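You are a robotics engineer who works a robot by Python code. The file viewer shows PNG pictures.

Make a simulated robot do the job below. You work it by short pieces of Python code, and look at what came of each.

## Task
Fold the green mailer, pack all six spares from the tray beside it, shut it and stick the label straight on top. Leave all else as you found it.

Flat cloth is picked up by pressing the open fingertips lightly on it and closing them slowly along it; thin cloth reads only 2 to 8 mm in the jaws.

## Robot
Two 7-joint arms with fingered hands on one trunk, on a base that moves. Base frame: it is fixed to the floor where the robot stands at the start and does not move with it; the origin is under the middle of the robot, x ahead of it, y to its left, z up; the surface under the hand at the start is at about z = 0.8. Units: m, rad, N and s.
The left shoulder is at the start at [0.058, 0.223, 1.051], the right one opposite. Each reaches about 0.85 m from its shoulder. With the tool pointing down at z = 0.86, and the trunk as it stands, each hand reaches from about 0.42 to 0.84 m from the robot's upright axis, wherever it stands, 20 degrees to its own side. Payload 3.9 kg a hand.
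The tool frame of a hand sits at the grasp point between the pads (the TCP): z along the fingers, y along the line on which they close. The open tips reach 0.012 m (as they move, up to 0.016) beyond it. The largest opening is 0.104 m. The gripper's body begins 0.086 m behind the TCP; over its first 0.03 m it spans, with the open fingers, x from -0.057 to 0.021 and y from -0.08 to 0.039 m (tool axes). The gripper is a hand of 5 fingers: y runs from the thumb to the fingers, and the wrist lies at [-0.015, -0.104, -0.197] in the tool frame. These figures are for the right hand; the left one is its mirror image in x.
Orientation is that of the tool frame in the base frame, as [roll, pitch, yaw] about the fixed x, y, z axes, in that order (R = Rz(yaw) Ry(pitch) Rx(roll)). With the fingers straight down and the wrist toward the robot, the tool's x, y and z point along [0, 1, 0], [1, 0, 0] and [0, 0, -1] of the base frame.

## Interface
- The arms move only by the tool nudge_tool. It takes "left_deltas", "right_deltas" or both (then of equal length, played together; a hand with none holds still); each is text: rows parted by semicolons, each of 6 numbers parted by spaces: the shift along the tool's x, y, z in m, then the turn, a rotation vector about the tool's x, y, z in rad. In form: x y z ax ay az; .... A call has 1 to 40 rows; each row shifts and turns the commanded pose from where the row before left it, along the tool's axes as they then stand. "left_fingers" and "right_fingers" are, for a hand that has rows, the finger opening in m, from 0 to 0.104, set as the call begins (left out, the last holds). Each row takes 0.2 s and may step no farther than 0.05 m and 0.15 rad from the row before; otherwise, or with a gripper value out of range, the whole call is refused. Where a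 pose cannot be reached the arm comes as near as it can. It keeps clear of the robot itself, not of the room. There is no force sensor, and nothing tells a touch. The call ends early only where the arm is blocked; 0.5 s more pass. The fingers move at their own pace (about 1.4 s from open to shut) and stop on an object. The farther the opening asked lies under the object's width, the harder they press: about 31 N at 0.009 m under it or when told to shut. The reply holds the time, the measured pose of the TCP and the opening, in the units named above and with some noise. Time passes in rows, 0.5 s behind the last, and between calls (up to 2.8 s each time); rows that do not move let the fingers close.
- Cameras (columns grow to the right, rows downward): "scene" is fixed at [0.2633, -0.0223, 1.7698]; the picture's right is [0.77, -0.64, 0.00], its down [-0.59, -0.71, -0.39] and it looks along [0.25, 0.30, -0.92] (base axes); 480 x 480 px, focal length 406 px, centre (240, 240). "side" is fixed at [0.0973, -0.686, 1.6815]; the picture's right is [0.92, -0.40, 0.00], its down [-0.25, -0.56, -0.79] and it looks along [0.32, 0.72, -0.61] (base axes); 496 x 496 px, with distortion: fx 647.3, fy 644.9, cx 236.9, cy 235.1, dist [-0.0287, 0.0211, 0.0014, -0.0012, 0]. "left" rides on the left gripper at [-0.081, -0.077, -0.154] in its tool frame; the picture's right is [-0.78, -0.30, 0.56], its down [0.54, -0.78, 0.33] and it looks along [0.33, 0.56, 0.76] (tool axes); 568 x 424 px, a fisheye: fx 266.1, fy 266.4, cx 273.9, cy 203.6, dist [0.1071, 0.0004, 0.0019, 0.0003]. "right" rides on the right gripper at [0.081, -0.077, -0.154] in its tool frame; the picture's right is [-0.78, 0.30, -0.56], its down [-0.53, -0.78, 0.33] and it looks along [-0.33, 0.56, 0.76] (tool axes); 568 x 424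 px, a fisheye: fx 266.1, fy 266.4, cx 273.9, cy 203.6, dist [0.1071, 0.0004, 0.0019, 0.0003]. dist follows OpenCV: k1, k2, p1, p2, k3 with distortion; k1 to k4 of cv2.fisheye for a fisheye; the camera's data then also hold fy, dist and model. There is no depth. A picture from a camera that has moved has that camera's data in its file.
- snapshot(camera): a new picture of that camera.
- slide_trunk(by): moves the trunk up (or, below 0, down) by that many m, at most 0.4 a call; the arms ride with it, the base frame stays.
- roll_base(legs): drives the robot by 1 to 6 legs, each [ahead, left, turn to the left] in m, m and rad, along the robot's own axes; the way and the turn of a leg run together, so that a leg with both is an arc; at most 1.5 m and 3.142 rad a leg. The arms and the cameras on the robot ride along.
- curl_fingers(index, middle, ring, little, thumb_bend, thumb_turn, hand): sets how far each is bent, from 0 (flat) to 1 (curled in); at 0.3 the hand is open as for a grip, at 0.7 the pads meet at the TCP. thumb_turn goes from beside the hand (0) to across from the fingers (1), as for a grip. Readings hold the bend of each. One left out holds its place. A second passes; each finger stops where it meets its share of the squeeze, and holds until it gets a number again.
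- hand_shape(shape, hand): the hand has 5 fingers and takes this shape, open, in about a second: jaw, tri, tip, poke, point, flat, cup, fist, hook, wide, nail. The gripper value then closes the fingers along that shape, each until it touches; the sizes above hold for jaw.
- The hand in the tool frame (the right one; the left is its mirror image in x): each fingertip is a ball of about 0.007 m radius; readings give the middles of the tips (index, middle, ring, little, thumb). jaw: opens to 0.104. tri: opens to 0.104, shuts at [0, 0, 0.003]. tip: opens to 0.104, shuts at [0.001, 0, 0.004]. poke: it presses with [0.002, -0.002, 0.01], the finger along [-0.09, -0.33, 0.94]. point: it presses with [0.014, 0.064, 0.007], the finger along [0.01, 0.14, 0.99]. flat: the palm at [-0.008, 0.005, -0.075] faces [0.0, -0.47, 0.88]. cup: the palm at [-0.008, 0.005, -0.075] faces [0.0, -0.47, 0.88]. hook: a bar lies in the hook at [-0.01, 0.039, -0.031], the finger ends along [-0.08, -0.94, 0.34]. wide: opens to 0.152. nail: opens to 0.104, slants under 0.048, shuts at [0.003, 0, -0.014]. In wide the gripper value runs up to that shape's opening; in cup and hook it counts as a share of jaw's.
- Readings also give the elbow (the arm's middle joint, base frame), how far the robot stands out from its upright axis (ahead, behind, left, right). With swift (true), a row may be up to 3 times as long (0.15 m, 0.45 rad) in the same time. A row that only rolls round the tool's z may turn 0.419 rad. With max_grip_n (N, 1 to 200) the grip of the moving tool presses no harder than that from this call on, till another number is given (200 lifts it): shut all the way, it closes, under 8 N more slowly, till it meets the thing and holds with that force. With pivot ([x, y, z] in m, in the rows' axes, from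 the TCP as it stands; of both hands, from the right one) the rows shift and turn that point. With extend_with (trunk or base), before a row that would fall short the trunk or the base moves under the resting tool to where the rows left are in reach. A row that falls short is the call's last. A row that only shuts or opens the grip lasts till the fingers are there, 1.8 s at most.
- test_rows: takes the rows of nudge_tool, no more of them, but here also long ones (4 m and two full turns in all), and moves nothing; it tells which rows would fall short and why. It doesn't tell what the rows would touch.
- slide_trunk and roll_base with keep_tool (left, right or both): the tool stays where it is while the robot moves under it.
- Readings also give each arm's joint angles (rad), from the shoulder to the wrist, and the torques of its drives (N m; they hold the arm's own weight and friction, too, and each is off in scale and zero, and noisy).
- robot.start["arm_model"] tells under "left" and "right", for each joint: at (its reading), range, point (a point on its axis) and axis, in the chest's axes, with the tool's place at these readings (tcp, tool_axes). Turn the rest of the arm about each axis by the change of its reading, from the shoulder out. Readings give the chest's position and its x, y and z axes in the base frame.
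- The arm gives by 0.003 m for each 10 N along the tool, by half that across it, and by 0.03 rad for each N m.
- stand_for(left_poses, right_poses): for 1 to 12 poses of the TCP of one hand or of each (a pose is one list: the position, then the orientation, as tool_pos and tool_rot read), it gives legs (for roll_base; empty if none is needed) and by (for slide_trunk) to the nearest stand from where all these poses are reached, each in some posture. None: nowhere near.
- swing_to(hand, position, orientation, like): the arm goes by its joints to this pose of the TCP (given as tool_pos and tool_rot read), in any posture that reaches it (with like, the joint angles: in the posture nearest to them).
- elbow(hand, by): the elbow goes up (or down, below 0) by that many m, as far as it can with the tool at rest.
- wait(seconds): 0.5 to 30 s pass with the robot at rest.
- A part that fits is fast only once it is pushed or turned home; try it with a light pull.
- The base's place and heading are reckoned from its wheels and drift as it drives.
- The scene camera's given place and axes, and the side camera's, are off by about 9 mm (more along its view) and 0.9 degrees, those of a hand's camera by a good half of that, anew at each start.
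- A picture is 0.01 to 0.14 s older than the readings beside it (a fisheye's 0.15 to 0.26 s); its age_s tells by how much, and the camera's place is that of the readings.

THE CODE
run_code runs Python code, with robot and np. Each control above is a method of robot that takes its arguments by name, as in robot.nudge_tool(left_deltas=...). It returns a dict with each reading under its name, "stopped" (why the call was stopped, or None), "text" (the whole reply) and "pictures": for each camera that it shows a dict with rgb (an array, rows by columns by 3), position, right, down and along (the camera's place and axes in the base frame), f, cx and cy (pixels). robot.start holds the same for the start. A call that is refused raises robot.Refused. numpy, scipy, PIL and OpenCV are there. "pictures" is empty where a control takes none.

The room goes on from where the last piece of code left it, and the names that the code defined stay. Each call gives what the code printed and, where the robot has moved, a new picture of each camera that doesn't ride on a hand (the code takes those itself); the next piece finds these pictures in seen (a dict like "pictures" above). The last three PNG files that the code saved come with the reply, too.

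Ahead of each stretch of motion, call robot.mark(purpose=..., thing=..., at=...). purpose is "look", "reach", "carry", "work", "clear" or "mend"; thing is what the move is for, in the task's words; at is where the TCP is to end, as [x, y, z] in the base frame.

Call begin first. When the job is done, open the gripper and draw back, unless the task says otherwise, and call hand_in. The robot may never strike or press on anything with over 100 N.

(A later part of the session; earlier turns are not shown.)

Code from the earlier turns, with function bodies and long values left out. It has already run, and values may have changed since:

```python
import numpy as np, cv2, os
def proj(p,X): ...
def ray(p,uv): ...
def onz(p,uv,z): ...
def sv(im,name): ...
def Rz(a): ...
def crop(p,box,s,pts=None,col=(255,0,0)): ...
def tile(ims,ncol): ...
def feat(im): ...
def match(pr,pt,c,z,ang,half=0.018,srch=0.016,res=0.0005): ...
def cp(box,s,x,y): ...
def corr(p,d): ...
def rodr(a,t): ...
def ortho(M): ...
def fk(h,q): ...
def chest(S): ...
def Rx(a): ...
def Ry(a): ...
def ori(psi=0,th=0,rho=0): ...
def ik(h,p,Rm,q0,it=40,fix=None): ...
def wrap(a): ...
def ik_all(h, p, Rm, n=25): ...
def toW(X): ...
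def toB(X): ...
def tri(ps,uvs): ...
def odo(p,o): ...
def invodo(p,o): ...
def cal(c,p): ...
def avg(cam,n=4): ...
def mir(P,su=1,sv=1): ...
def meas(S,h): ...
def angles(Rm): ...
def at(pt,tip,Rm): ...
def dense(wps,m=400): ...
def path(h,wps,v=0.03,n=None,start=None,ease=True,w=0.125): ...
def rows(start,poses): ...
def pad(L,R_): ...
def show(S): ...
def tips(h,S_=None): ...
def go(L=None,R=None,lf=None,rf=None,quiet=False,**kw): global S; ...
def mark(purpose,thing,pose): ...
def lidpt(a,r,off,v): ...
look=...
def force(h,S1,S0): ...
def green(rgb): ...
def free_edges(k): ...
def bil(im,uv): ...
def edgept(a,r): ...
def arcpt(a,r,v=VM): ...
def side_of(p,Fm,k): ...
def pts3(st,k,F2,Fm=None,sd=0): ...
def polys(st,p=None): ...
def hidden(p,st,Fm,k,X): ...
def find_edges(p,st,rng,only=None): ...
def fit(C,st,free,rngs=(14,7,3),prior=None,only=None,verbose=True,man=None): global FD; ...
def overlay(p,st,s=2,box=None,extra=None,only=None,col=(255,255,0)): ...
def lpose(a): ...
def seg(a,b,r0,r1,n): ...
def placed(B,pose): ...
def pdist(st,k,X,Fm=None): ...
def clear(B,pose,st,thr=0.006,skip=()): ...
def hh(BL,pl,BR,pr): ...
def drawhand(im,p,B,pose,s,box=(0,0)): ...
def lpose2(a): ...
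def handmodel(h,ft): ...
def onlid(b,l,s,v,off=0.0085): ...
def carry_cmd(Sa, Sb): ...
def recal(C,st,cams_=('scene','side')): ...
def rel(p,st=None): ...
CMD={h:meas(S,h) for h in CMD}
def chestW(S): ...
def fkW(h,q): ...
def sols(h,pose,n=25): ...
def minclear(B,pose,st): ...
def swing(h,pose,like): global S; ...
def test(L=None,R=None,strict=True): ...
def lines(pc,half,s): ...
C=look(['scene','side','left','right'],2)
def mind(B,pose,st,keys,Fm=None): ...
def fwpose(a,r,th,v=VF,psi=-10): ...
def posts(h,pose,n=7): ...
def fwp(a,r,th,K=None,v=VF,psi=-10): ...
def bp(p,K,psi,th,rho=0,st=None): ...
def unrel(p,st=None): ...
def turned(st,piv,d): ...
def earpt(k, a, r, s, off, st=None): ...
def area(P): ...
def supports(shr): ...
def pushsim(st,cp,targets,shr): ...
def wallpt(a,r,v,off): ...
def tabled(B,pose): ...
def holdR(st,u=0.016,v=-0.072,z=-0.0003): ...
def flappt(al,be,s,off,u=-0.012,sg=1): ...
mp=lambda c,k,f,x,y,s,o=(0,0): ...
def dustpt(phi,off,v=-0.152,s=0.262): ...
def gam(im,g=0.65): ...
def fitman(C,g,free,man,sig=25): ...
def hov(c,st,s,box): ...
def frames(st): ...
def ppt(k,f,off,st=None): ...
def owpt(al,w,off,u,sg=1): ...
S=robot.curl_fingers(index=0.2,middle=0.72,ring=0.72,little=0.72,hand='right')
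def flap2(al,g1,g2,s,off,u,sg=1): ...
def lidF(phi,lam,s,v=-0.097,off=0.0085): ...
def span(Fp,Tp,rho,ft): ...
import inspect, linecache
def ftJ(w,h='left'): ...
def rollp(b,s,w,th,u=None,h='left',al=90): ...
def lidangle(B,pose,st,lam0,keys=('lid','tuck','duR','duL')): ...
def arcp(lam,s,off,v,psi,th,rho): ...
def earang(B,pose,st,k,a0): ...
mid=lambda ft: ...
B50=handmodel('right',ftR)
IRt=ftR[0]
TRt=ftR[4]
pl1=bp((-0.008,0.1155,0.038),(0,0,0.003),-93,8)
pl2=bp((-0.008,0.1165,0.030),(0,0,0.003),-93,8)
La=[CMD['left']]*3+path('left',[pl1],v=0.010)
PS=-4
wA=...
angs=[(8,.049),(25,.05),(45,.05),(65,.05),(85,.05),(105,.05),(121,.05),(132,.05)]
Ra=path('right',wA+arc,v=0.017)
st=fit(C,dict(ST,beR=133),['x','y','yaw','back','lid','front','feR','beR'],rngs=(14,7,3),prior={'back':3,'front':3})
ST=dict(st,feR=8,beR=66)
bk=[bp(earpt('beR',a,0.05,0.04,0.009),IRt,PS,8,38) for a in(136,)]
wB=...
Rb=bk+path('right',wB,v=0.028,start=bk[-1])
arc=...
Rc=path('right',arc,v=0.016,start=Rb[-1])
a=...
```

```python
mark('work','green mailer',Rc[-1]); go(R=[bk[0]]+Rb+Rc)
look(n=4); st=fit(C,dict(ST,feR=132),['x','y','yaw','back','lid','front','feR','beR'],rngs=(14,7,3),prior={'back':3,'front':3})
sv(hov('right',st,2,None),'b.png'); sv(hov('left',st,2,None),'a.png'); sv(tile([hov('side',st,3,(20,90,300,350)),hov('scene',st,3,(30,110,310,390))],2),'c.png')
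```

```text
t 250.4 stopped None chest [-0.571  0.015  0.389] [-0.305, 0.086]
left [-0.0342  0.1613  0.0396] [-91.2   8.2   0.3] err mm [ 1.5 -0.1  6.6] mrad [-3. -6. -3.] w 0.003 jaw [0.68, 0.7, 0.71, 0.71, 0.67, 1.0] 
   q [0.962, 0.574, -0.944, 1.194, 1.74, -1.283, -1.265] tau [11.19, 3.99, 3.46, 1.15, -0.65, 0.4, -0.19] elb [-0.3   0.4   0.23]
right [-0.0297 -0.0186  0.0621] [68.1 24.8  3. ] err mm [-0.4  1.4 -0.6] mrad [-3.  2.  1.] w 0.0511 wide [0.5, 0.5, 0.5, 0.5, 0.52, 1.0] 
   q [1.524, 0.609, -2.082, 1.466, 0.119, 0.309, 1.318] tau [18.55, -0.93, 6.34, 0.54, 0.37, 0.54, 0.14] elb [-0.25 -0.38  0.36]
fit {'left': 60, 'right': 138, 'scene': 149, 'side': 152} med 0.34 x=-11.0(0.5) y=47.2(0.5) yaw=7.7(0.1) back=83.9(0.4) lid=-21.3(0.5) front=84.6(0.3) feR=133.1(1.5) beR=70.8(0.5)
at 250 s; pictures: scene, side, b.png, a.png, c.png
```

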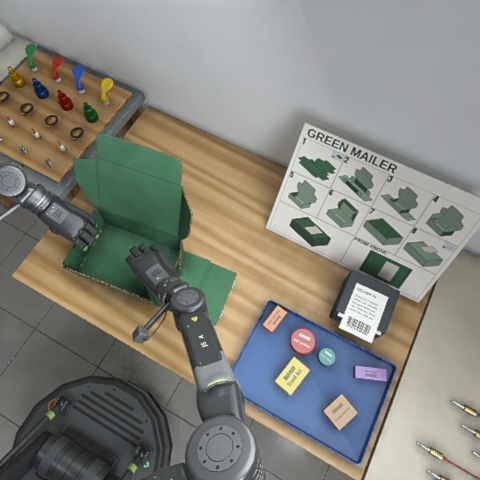

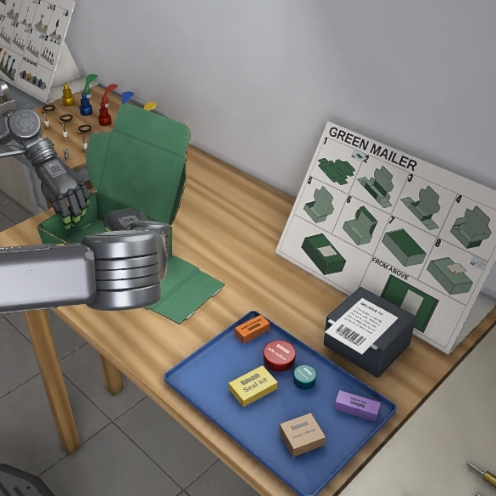

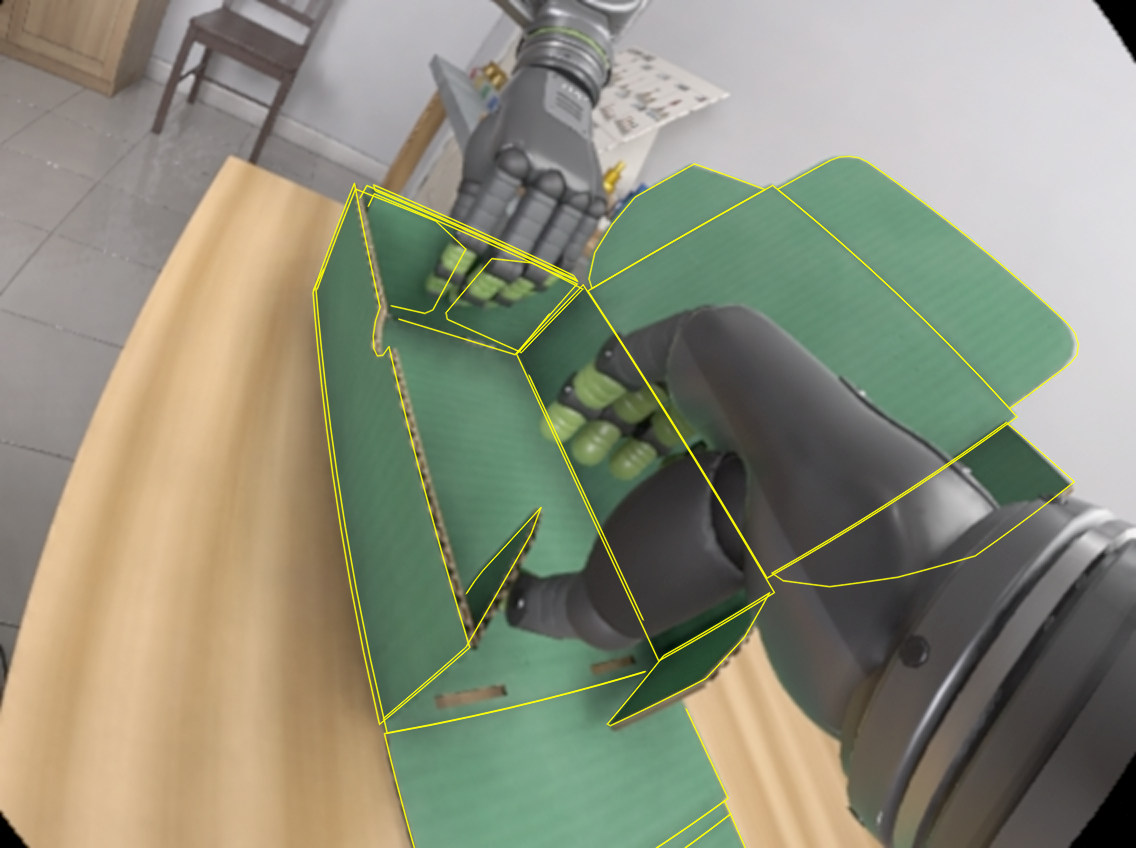

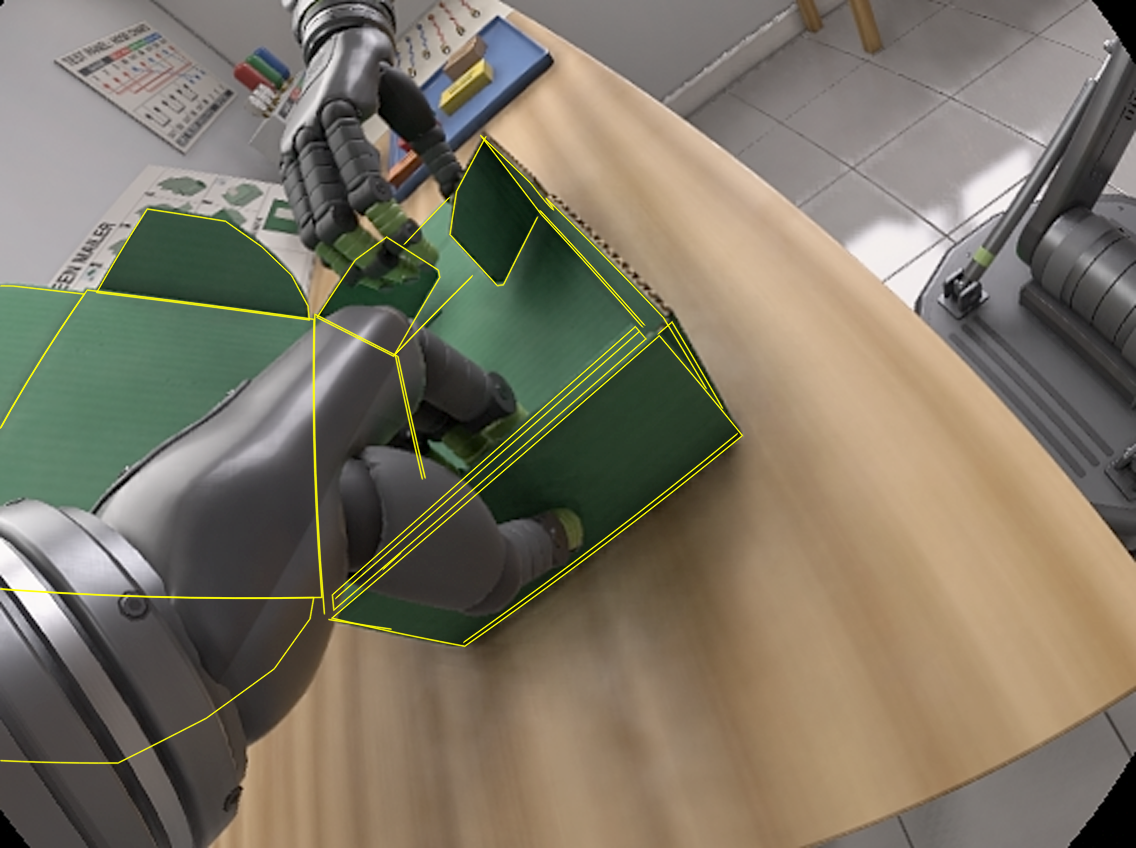

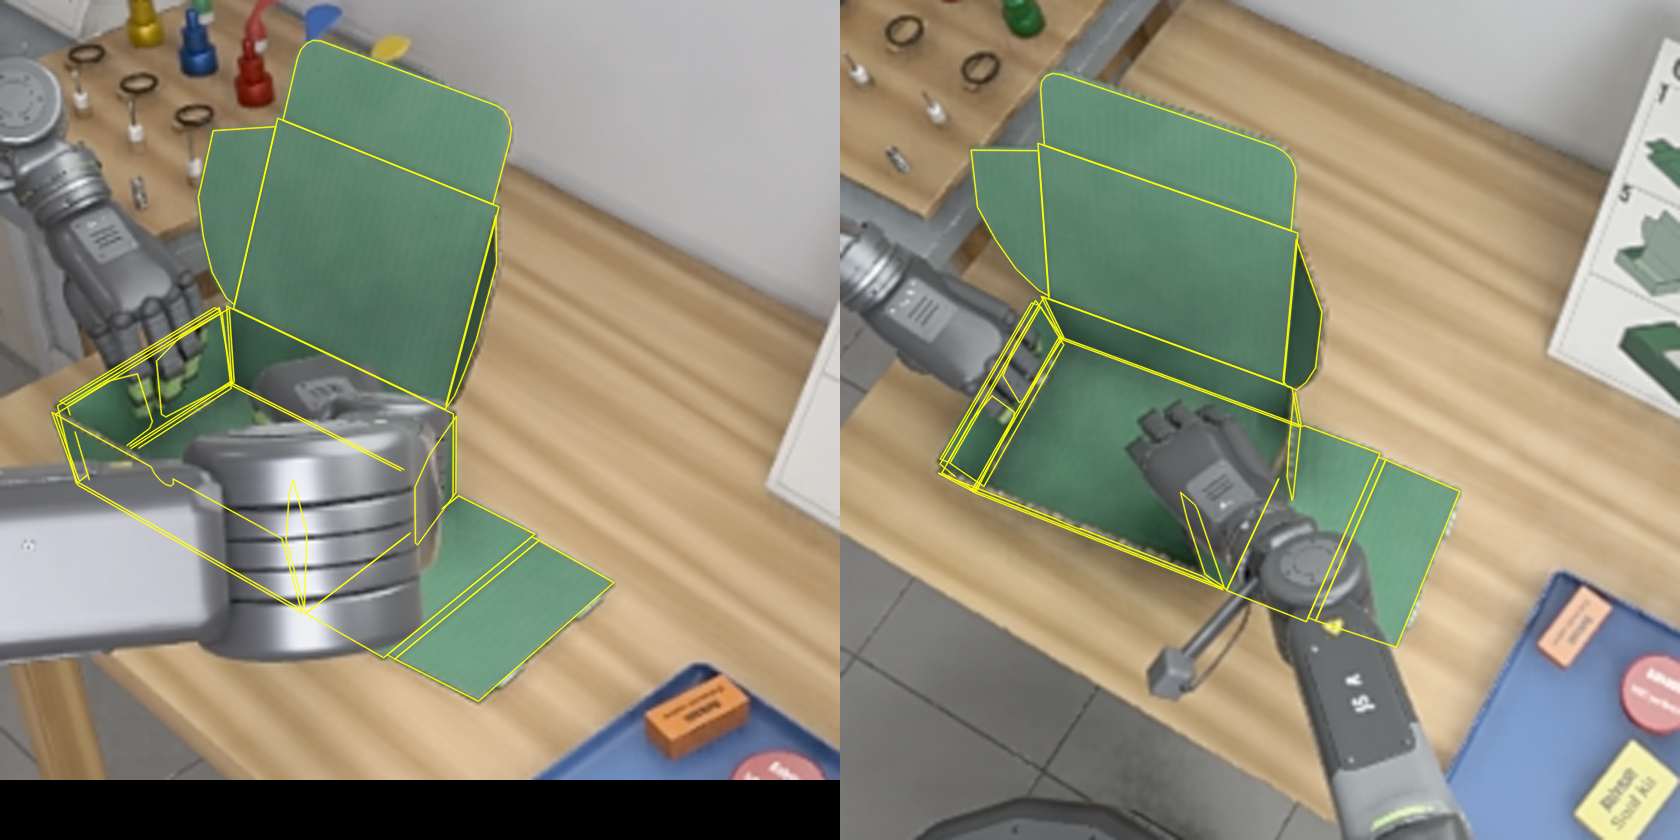

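```python
C=dict(C); C.update({c:cal(c,avg(c,10)) for c in('scene','side')}); CT={c:C[c] for c in('scene','side')}
sv(crop(CT['scene'],(220,290,400,470),8),'a.png'); sv(crop(CT['side'],(155,300,405,496),7),'b.png')
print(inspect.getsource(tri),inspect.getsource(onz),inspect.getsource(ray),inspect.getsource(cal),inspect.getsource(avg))
```

```text
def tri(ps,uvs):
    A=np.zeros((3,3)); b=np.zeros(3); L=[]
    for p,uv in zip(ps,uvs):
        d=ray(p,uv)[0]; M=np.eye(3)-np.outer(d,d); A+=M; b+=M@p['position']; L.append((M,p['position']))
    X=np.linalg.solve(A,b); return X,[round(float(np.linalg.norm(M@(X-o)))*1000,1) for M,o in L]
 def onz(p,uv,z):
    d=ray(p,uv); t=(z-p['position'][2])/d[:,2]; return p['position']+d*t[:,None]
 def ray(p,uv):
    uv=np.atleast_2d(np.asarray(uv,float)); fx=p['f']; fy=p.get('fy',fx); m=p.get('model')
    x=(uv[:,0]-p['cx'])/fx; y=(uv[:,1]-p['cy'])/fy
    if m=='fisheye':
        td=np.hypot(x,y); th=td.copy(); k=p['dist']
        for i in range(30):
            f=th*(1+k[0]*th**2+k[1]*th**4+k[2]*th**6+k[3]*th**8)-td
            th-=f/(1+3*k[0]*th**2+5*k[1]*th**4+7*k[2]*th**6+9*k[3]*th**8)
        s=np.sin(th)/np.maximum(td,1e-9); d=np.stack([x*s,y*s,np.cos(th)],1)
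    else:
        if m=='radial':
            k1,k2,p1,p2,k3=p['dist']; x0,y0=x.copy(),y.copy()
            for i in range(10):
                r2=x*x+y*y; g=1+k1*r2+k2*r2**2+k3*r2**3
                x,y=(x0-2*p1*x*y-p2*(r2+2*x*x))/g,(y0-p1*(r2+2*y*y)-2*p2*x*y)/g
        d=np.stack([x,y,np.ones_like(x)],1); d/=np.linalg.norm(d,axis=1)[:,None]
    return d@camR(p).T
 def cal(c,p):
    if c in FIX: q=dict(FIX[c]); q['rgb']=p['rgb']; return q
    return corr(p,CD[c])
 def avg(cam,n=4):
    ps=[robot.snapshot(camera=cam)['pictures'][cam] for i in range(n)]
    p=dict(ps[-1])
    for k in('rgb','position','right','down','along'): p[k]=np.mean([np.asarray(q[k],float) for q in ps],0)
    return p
at 250 s; pictures: a.png, b.png
```

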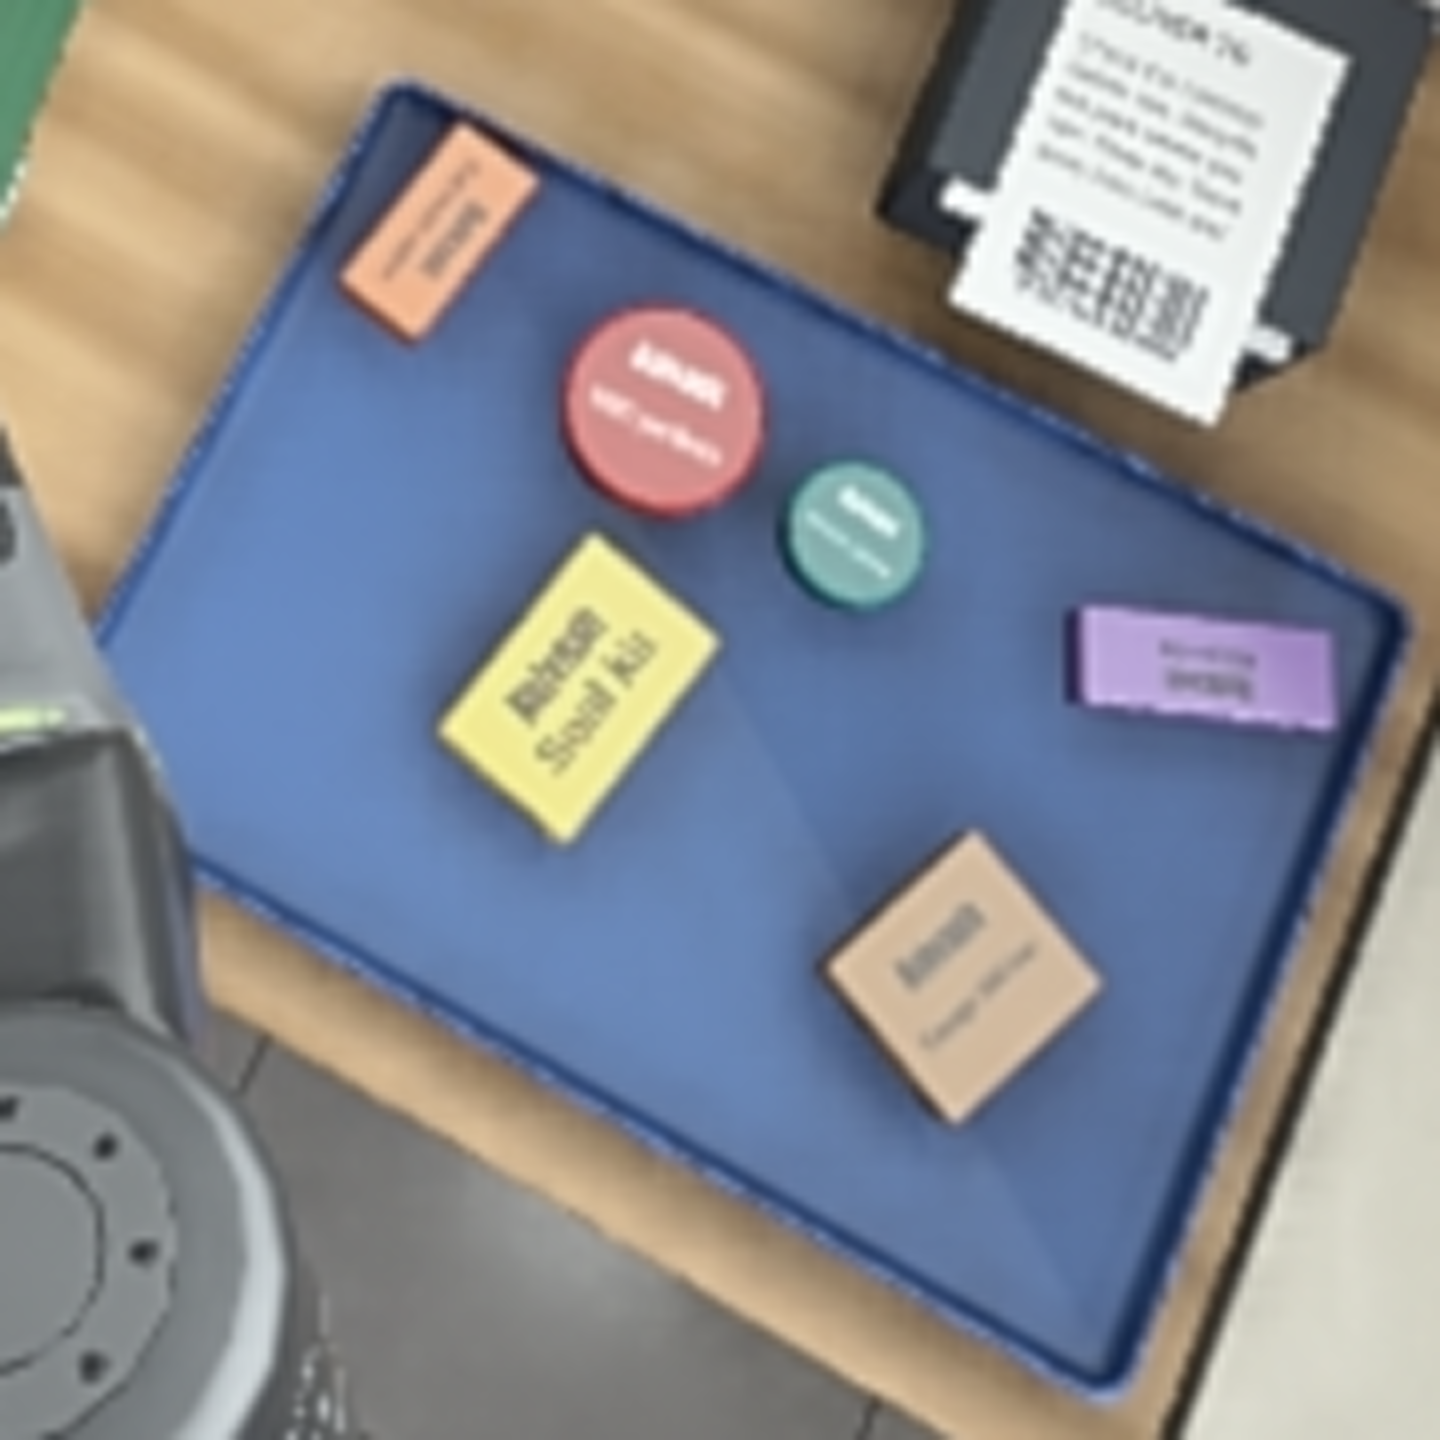

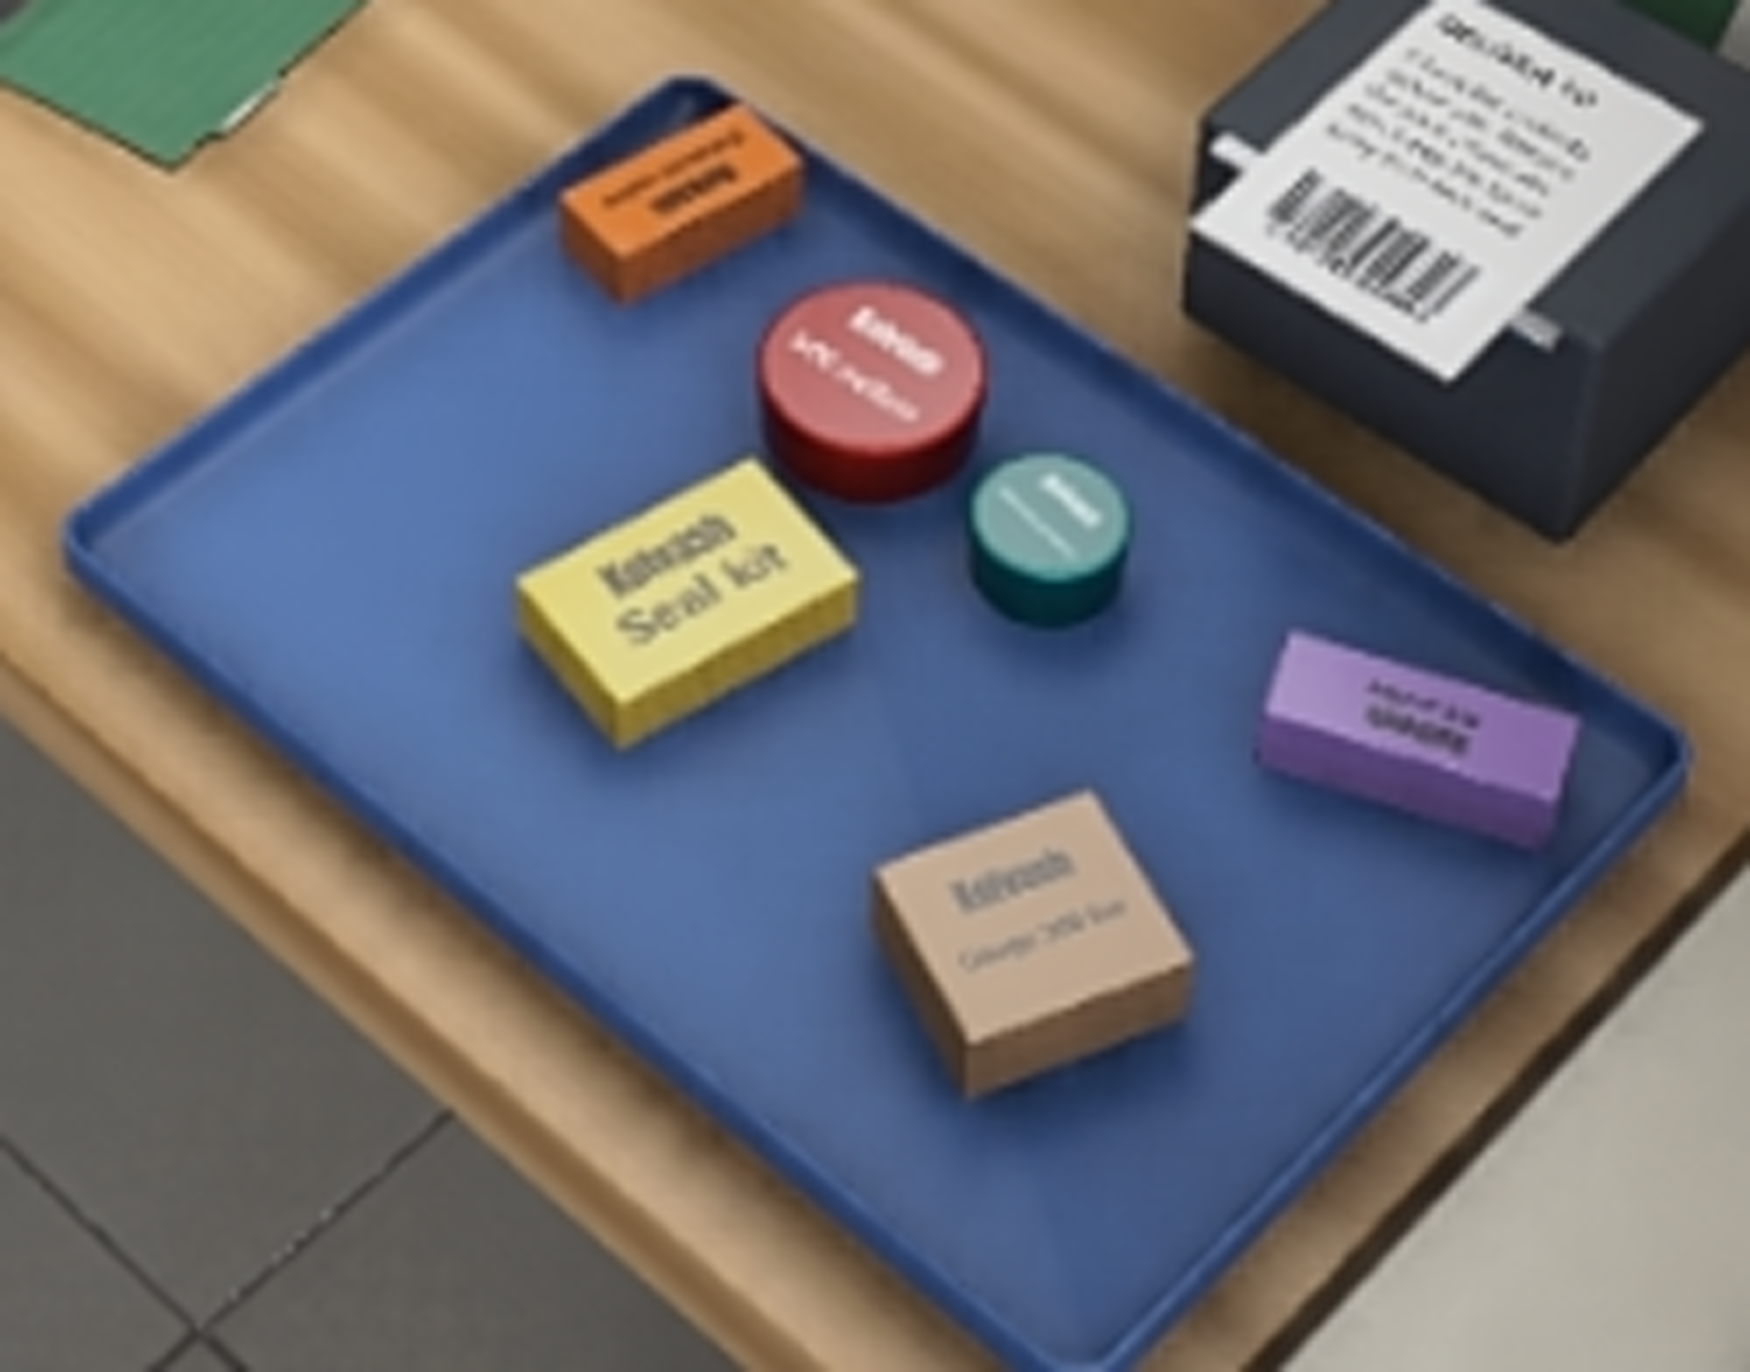

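```python
sc=lambda x,y:np.array([x/8-.5+220,y/8-.5+290]); sd=lambda x,y:np.array([x/7-.5+155,y/7-.5+300])
PX={'orange':([(462,122),(541,181),(414,342),(338,280)],[(742,102),(803,160),(620,258),(558,199)]),
 'yellow':([(592,533),(722,642),(563,846),(436,735)],[(752,459),(860,578),(619,705),(515,583)]),
 'purple':([(1081,606),(1335,629),(1336,729),(1082,704)],[(1292,631),(1580,717),(1553,799),(1264,710)]),
 'brown':([(974,828),(1104,986),(954,1126),(825,969)],[(1090,790),(1193,959),(967,1043),(872,874)]),
 'red':([(665,411)],[(873,368)]),'teal':([(856,531)],[(1051,516)]),
 'tray':([(400,80),(1410,610),(1115,1400)],[(688,74),(1692,752),(1075,1385)])}
SP={}
for k,(a,b) in PX.items():
    r=[tri([CT['scene'],CT['side']],[sc(*p),sd(*q)]) for p,q in zip(a,b)]; X=toW(np.array([x[0] for x in r]))
    print(k,X.round(4).tolist(),[x[1][0] for x in r]); SP[k]=X
for k,(x0,x1,y) in{'red':(564,767,411),'teal':(785,927,531)}.items():
    P=toW(onz(CT['scene'],[sc(x0,y),sc(x1,y)],toB(SP[k])[0,2])); print(k,'dia',np.linalg.norm(P[0]-P[1]).round(4))
for k,top,bot in(('orange',2,(624,305)),('yellow',2,(621,750)),('purple',2,(1540,850)),('brown',2,(968,1100))):
    X=SP[k]; zs=np.linspace(-0.01,0.02,61); e=[np.linalg.norm(proj(CT['side'],toB([X[top,0],X[top,1],z]))[0]-sd(*bot)) for z in zs]
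    e1=(X[1]-X[0]+X[2]-X[3])/2; e2=(X[3]-X[0]+X[2]-X[1])/2
    print(k,'c',X.mean(0).round(4),'e1',np.linalg.norm(e1[:2]).round(4),np.degrees(np.arctan2(e1[1],e1[0])).round(1),'e2',np.linalg.norm(e2[:2]).round(4),np.degrees(np.arctan2(e2[1],e2[0])).round(1),'bottom',zs[np.argmin(e)].round(4))
ST=dict(st,feR=68,beR=70)
def tilted(st,d):
    # the box rolled by d degrees (right end up) about its left bottom edge: the map for W poses
    Rw=Rz(np.radians(st['yaw'])); Rt=Rw@Rx(-np.radians(d))@Rw.T; pv=rel((0,0.1198,-0.001),st)
    return lambda p:(pv+Rt@(p[0]-pv),Rt@p[1])
def tstate(st,d):
    c=tilted(st,d)((np.array([st['x'],st['y'],st['z']]),np.eye(3)))[0]; return dict(st,x=c[0],y=c[1],z=c[2],rol=-d)
lm=meas(S,'left'); le=CMD['left'][0]-lm[0]
def ltilt(d): p=tilted(ST,d)((lm[0],CMD['left'][1])); return (p[0]+le,p[1])
wA=[bp(earpt('feR',a,0.048,0.043,0.011),TRt,ps,26,3) for a,ps in[(110,60),(80,62)]]+[bp((-0.035,-0.175,0.066),TRt,66,30,2),bp((-0.025,-0.25,0.088),TRt,72,37),bp((-0.014,-0.292,0.062),TRt,76,42),bp((-0.012,-0.295,0.04),TRt,76,42)]
Ra=path('right',wA,v=0.03); print(len(Ra),[clear(B50,p,ST,0.006) for p in Ra[3:]])
La=path('left',[ltilt(6),ltilt(12)],n=5)
arc=[(22,6,0.011,77,42),(34,8,0.010,78,41),(46,8,0.010,79,39),(58,8,0.010,81,37),(70,8,0.010,83,34),(80,9,0.010,84,32)]
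Rb=[bp((-0.012,-0.24,0.042),TRt,76,42)]+[bp(flappt(a,b,0.053,off,-0.012,-1),TRt,ps,th) for a,b,off,ps,th in arc]
ft50=ftJ(0.05,'right')
fut=[bp(flappt(a,b,0.047,0.0085,-0.02,-1),ft50[1],90,th) for a,b,th in[(50,15,48),(70,25,44),(88,48,37),(90,77,29)]]+[rollp(114,.045,.05,24,-0.02,'right'),rollp(160,.05,.03,12,-0.02,'right'),rollp(180,.05,.01,5,-0.02,'right')]
Rall=Ra+path('right',Rb,start=Ra[-1],v=0.03); Rall+=path('right',fut,start=Rall[-1],v=0.045); print(len(Rall))
test(L=[CMD['left']]*len(Ra)+La,R=Rall[:40],strict=False); posts('right',fut[-1],7)
```

```text
orange [[0.0659, -0.3359, 0.0229], [0.0601, -0.3643, 0.0252], [0.0004, -0.3531, 0.0242], [0.006, -0.325, 0.0217]] [0.5, 1.1, 0.3, 0.5]
yellow [[-0.0232, -0.4225, 0.021], [-0.0329, -0.4677, 0.0221], [-0.1026, -0.4523, 0.0231], [-0.0934, -0.4083, 0.0221]] [0.6, 1.0, 0.1, 0.1]
purple [[0.0252, -0.5535, 0.0244], [0.053, -0.6184, 0.0249], [0.0276, -0.6279, 0.0269], [0.0006, -0.5637, 0.0262]] [0.4, 1.6, 1.3, 0.1]
brown [[-0.0448, -0.5494, 0.0263], [-0.0654, -0.5959, 0.0284], [-0.1167, -0.5738, 0.0281], [-0.0973, -0.5282, 0.0257]] [1.0, 1.0, 1.0, 0.6]
red [[0.0175, -0.4261, 0.0248]] [0.4]
teal [[0.0134, -0.4888, 0.023]] [0.7]
tray [[0.0699, -0.3129, 0.0151], [0.0715, -0.6389, 0.0129], [-0.1564, -0.6392, 0.0169]] [1.1, 1.3, 1.7]
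red dia 0.0591
teal dia 0.0409
orange c [ 0.0331 -0.3446  0.0235] e1 0.0288 -101.4 e2 0.0608 169.5 bottom 0.006
yellow c [-0.063  -0.4377  0.0221] e1 0.0456 -101.9 e2 0.0715 168.0 bottom 0.006
purple c [ 0.0266 -0.5909  0.0256] e1 0.0701 -67.0 e2 0.0269 -158.5 bottom 0.0065
brown c [-0.081  -0.5618  0.0271] e1 0.0502 -113.5 e2 0.0562 157.4 bottom 0.006
11 [[], [], [], [], [], [], [], []]
33
right hand would fall short: row 11 (row 11: joint 4 at its end (1 is at the shoulder); short by 0.005 m and 0.0 rad; another posture of the arm reaches the last pose; with extend_with the robot looks for a place from which the rows are in reach)
    [ 1.68  0.29 -2.5   1.06  0.05  0.85  1.26] 0.07 | [-3.1  -0.85 -1.88] -0.23
    [ 1.48  0.44 -2.    1.06 -0.58  0.91  1.58] 0.57 | [ 2.56 -0.91 -1.56] 0.30
    [ 1.25  0.48 -1.5   1.06 -1.06  1.09  1.77] 0.88 | [ 2.08 -1.09 -1.37] 0.78
    [ 1.01  0.41 -1.    1.06 -1.48  1.31  1.85] 0.69 | [ 1.66 -1.31 -1.29] 0.69
    [ 0.84  0.23 -0.5   1.06 -1.91  1.57  1.81] 0.43 | [ 1.23 -1.57 -1.33] 0.43
    [ 0.77 -0.03  0.    1.06 -2.41  1.82  1.65] 0.19 | [ 0.73 -1.82 -1.49] 0.19
    [ 0.84 -0.29  0.5   1.06 -2.97  1.94  1.38] -0.11 | [ 0.17 -1.94 -1.77] 0.06
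at 250 s; pictures: scene, side
```

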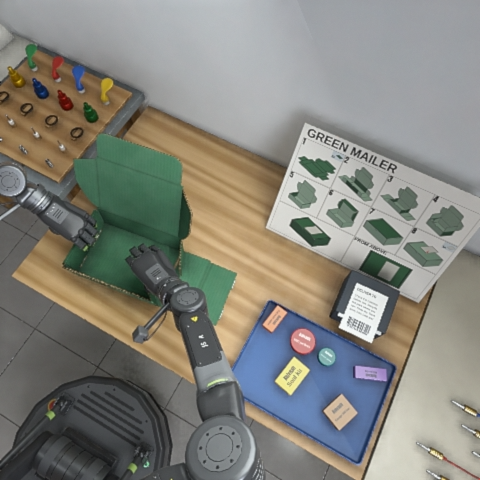

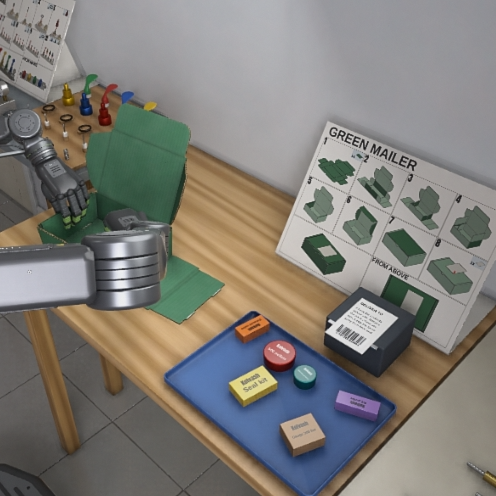

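```python
S_old=dict(ST); SN=dict(ST,x=-0.052,y=0.05,yaw=0.0)
def moved(p,a,b):
    Rd=Rz(np.radians(b['yaw']-a['yaw'])); return (Rd@(p[0]-[a['x'],a['y'],0])+[b['x'],b['y'],0],Rd@p[1])
l0=(lm[0]+[-0.001,0,0.0005],CMD['left'][1]); l1=moved(l0,ST,SN); print(l1[0],angles(l1[1]))
def ltilt(d,st=SN,l=l1,press=0.006): p=tilted(st,d)(l); return (p[0]+[0,0,-press],p[1])
La=[CMD['left']]*3+path('left',[l0],n=1)+path('left',[l1],n=6,start=l0)+[ltilt(0)]+path('left',[ltilt(6),ltilt(12)],n=5,start=ltilt(0))
wA=[bp(earpt('feR',a,0.048,0.043,0.011),TRt,ps,26,3) for a,ps in[(110,60),(80,62)]]+[bp((-0.035,-0.175,0.068),TRt,64,30,2),bp((-0.005,-0.25,0.098),TRt,74,37,st=SN),bp((-0.012,-0.297,0.07),TRt,77,42,st=SN),bp((-0.012,-0.298,0.04),TRt,77,42,st=SN)]
Ra=path('right',wA,v=0.03); print(len(Ra),len(La))
for i,p in enumerate(Ra):
    f=np.clip((i-3)/6,0,1); s2=dict(ST,**{k:ST[k]+(SN[k]-ST[k])*f for k in('x','y','yaw')}); print(i,clear(B50,p,s2,0.008),end='')
print(clear(B50,Ra[-1],tstate(SN,6),0.02),clear(B50,Ra[-1],tstate(SN,12),0.02),(placed(B50,Ra[-1])['wrist'][:,2]-placed(B50,Ra[-1])['wrist'][:,3]).min())
Rb=[bp((-0.012,-0.24,0.042),TRt,77,42,st=SN)]+[bp(flappt(a,b,0.053,off,-0.012,-1),TRt,ps,th,st=SN) for a,b,off,ps,th in arc]
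fut=[bp(flappt(a,b,0.047,0.0085,-0.02,-1),ft50[1],90,th,st=SN) for a,b,th in[(50,15,48),(70,25,44),(88,48,37),(90,77,29)]]
Rall=Ra+[Ra[-1]]*(len(La)-len(Ra))+path('right',Rb,start=Ra[-1],v=0.04); Rall+=path('right',fut,start=Rall[-1],v=0.045); print(len(Rall))
test(L=La,R=Rall[:40])
mark('carry','green mailer',La[-1]); go(L=La,R=Ra)
look(n=4); st=fit(C,tstate(SN,11),['x','y','yaw','z','rol','pit','back','lid','front','feR','beR','outR'],rngs=(30,18,10,5,3),prior={'back':3,'front':3,'pit':3})
sv(hov('right',st,2,None),'b.png'); sv(hov('left',st,2,None),'a.png'); sv(tile([hov('side',st,3,(20,90,300,380)),hov('scene',st,3,(10,110,290,400))],2),'c.png')
```

```text
[-0.06075997  0.16627312  0.0401    ] [-98.7   8.    0. ]
12 16
0 ['thumb/feR 4']1 ['thumb_tip/feR 8', 'thumb/feR -10']2 ['thumb_tip/feR -1']3 []4 []5 []6 []7 []8 []9 []10 []11 [][] ['index_tip/inR -2', 'index/inR 13', 'middle_tip/inR -4', 'middle/inR 11', 'ring_tip/inR -1', 'ring/inR 14', 'little_tip/inR 12'] 0.08713919079736188
34
t 253.9 stopped None chest [-0.572  0.014  0.389] [-0.305, 0.086]
left [-0.0616  0.1741  0.0402] [-99.4  20.1   2.3] err mm [-0.8 -0.7  6.3] mrad [-6. -6. -2.] w 0.003 jaw [0.67, 0.69, 0.71, 0.71, 0.68, 1.0] 
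   q [0.864, 0.602, -0.833, 1.133, 1.93, -1.398, -1.546] tau [11.28, 4.34, 4.01, 1.82, -0.25, 0.32, -0.17] elb [-0.32  0.41  0.21]
right [-0.0596 -0.226   0.065 ] [77.1 41.9  0.2] err mm [-0.7 -0.8 -0.3] mrad [-2.  2.  4.] w 0.052 wide [0.5, 0.5, 0.5, 0.5, 0.5, 1.0] 
   q [1.297, 0.953, -1.944, 1.145, 0.195, 1.115, 0.956] tau [16.43, 3.31, 4.92, -0.1, 0.85, 0.73, 0.04] elb [-0.34 -0.46  0.32]
fit {'left': 66, 'right': 133, 'scene': 189, 'side': 83} med 0.31 x=-48.3(0.5) y=51.4(0.9) yaw=2.2(0.1) z=16.4(0.5) rol=-9.9(0.1) pit=-1.1(0.2) back=82.0(0.5) lid=-20.4(0.6) front=86.7(0.4) feR=65.1(3.2) beR=82.0(3.9) outR=-1.7(0.2)
at 254 s; pictures: scene, side, b.png, a.png, c.png
```

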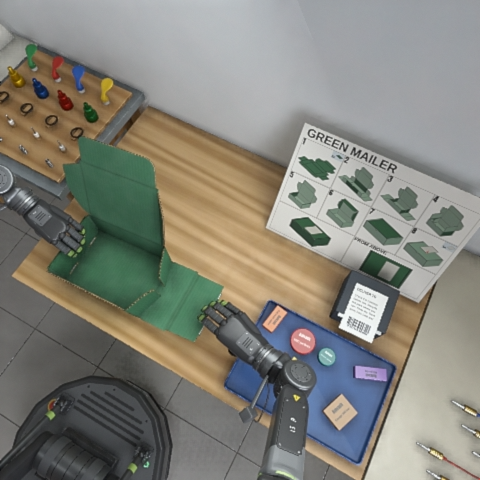

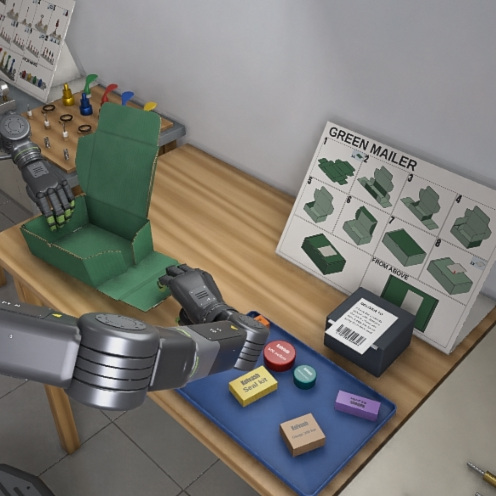

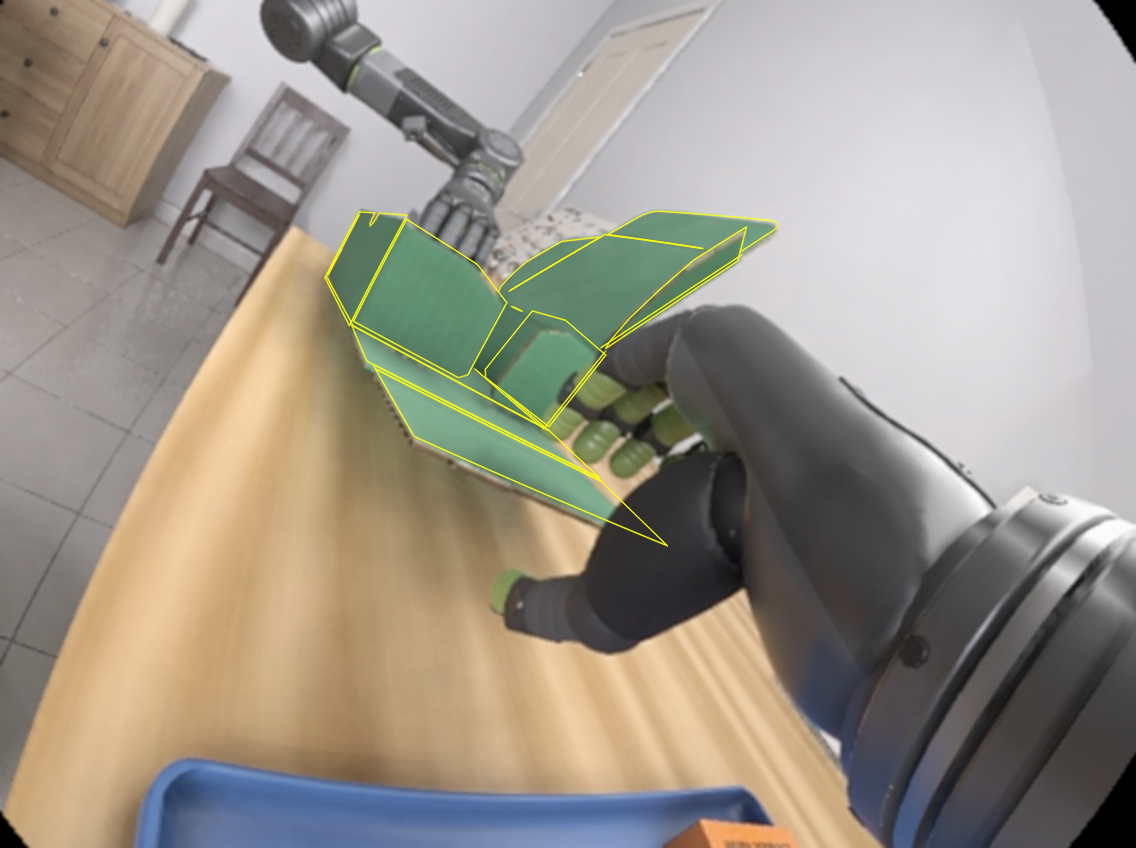

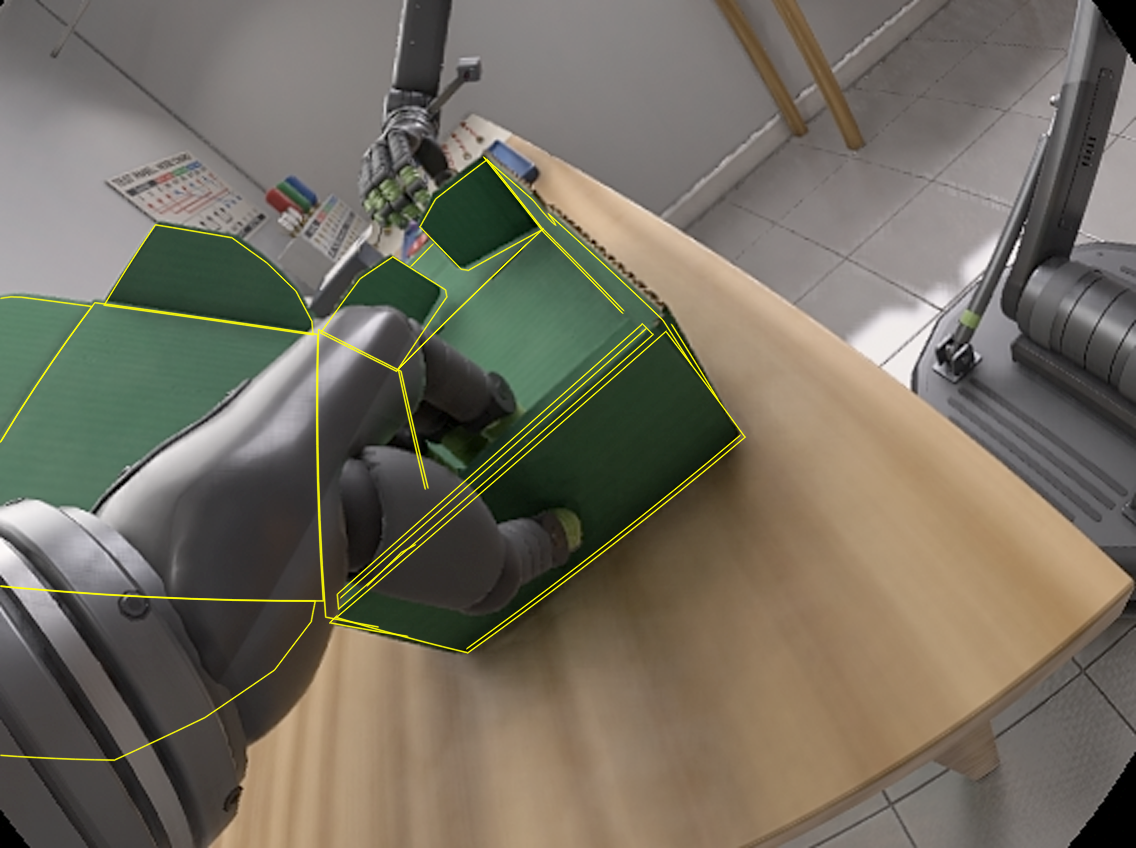

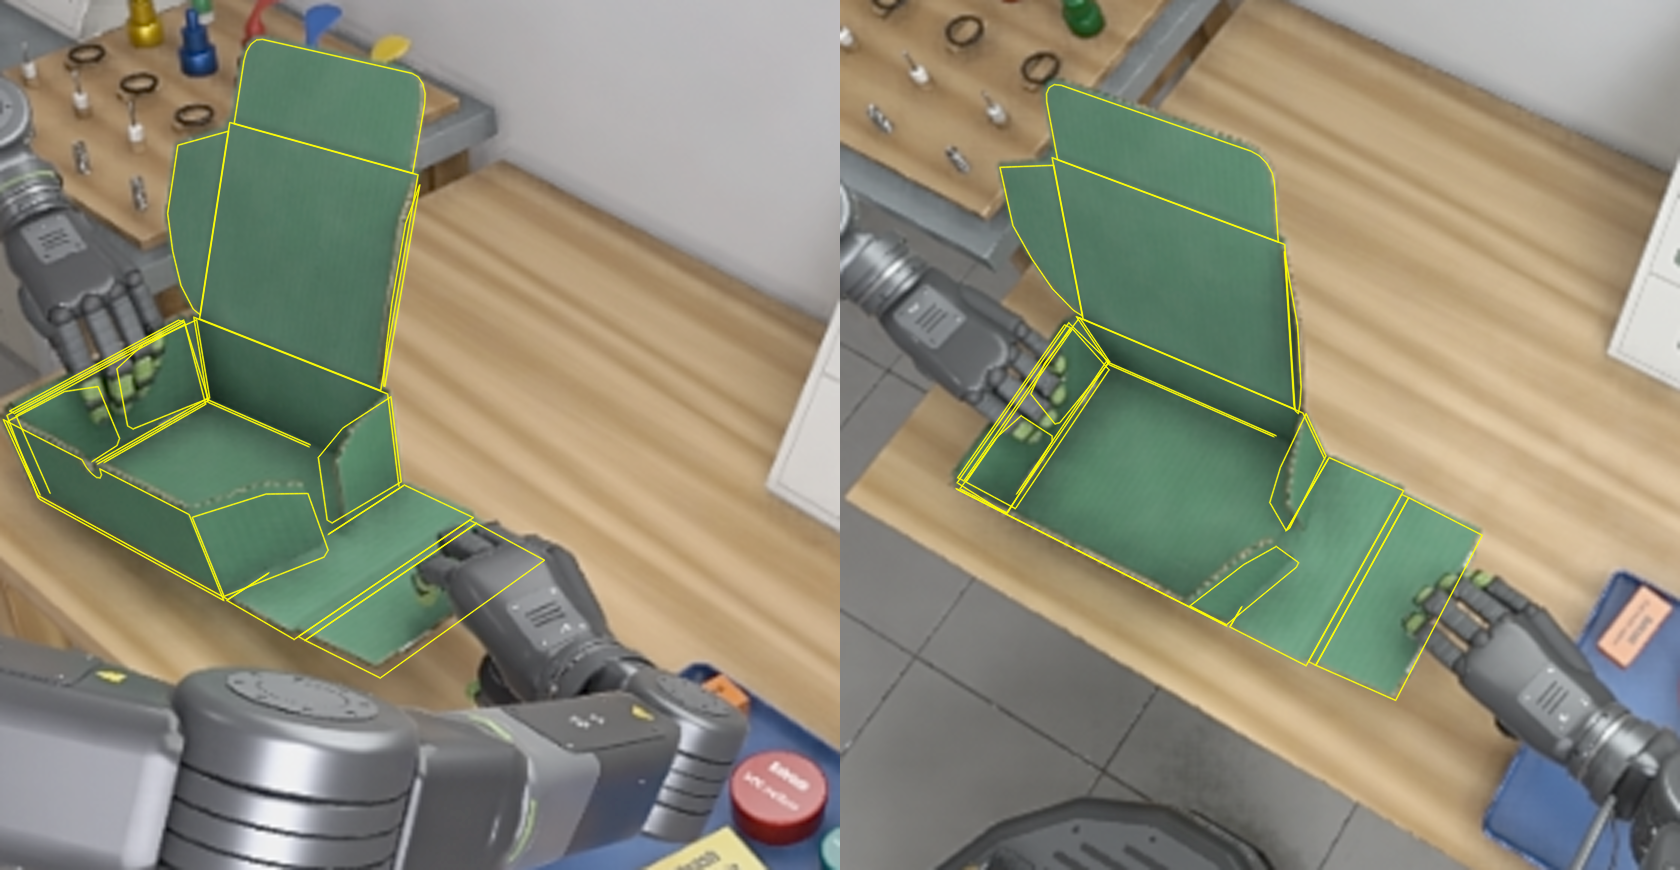

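```python
ST=dict(st,y=0.0505,z=-0.0012,rol=0,pit=0,feR=72,beR=71,outR=0,back=83.5,front=85.5)
Ra=path('right',[bp((-0.012,-0.262,0.039),TRt,77,42),bp((-0.012,-0.238,0.042),TRt,77,42)],n=4)
arc=[(22,6,0.011,77,42),(34,8,0.010,78,41),(46,8,0.010,79,39),(58,8,0.010,81,37),(70,8,0.010,83,34),(82,9,0.010,84,32)]
Rb=path('right',[bp(flappt(a,b,0.053,off,-0.012,-1),TRt,ps,th) for a,b,off,ps,th in arc],v=0.02,start=Ra[-1])
La=[CMD['left']]*3+path('left',[ltilt(0,press=0.008)],n=5)
print(len(Rb),[clear(B50,bp(flappt(a,b,0.053,off,-0.012,-1),TRt,ps,th),dict(ST,outR=a,topR=b/2,inR=b/2),0.004) for a,b,off,ps,th in arc])
n1=5
test(L=La,R=Ra+Rb); mark('work','green mailer',Rb[-1]); Sb=S; go(L=La,R=Ra+Rb[:n1])
look(n=3); st=fit(C,dict(ST,outR=42,topR=4,inR=4),['x','y','yaw','z','rol','back','lid','front','feR','beR','outR','inR'],rngs=(22,12,6,3),prior={'back':3,'front':3,'rol':3,'z':0.005})
sv(hov('right',st,2,None),'b.png'); sv(hov('left',st,2,None),'a.png'); sv(tile([hov('side',st,3,(20,90,300,380)),hov('scene',st,3,(10,110,290,400))],2),'c.png')
```

```text
10 [['thumb_tip/inR 2', 'thumb/inR -1'], ['thumb_tip/inR 1', 'thumb/inR 2'], ['thumb_tip/inR 1'], ['thumb_tip/inR 1'], ['thumb_tip/inR 1'], ['thumb_tip/inR 1']]
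t 256.2 stopped None chest [-0.572  0.015  0.389] [-0.305, 0.086]
left [-0.0615  0.1682  0.0381] [-98.6   8.4   0.1] err mm [-0.7  1.9  6. ] mrad [-7. -1.  2.] w 0.0039 jaw [0.7, 0.7, 0.71, 0.71, 0.67, 1.0] 
   q [0.949, 0.606, -0.956, 1.236, 1.78, -1.358, -1.353] tau [10.07, 0.1, 3.02, 2.96, 0.26, 0.68, -0.17] elb [-0.31  0.41  0.23]
right [-0.0493 -0.1287  0.1271] [81.6 38.4  0.4] err mm [-0.4  0.4  2.6] mrad [ 3.  5. -3.] w 0.0524 wide [0.5, 0.5, 0.5, 0.5, 0.49, 1.0] 
   q [1.51, 0.874, -1.997, 1.372, 0.113, 0.885, 1.14] tau [17.25, -0.37, 6.37, 0.72, 1.01, 0.62, 0.02] elb [-0.31 -0.45  0.36]
fit {'left': 69, 'right': 86, 'scene': 148, 'side': 74} med 0.34 x=-49.1(0.5) y=50.5(0.9) yaw=1.1(0.1) z=24.1(0.5) rol=-11.9(0.2) back=83.7(0.5) lid=-21.0(0.6) front=84.8(0.3) feR=41.5(6.5) beR=82.8(16.9) outR=20.1(2.6) inR=8.0(5.5)
at 256 s; pictures: scene, side, b.png, a.png, c.png
```

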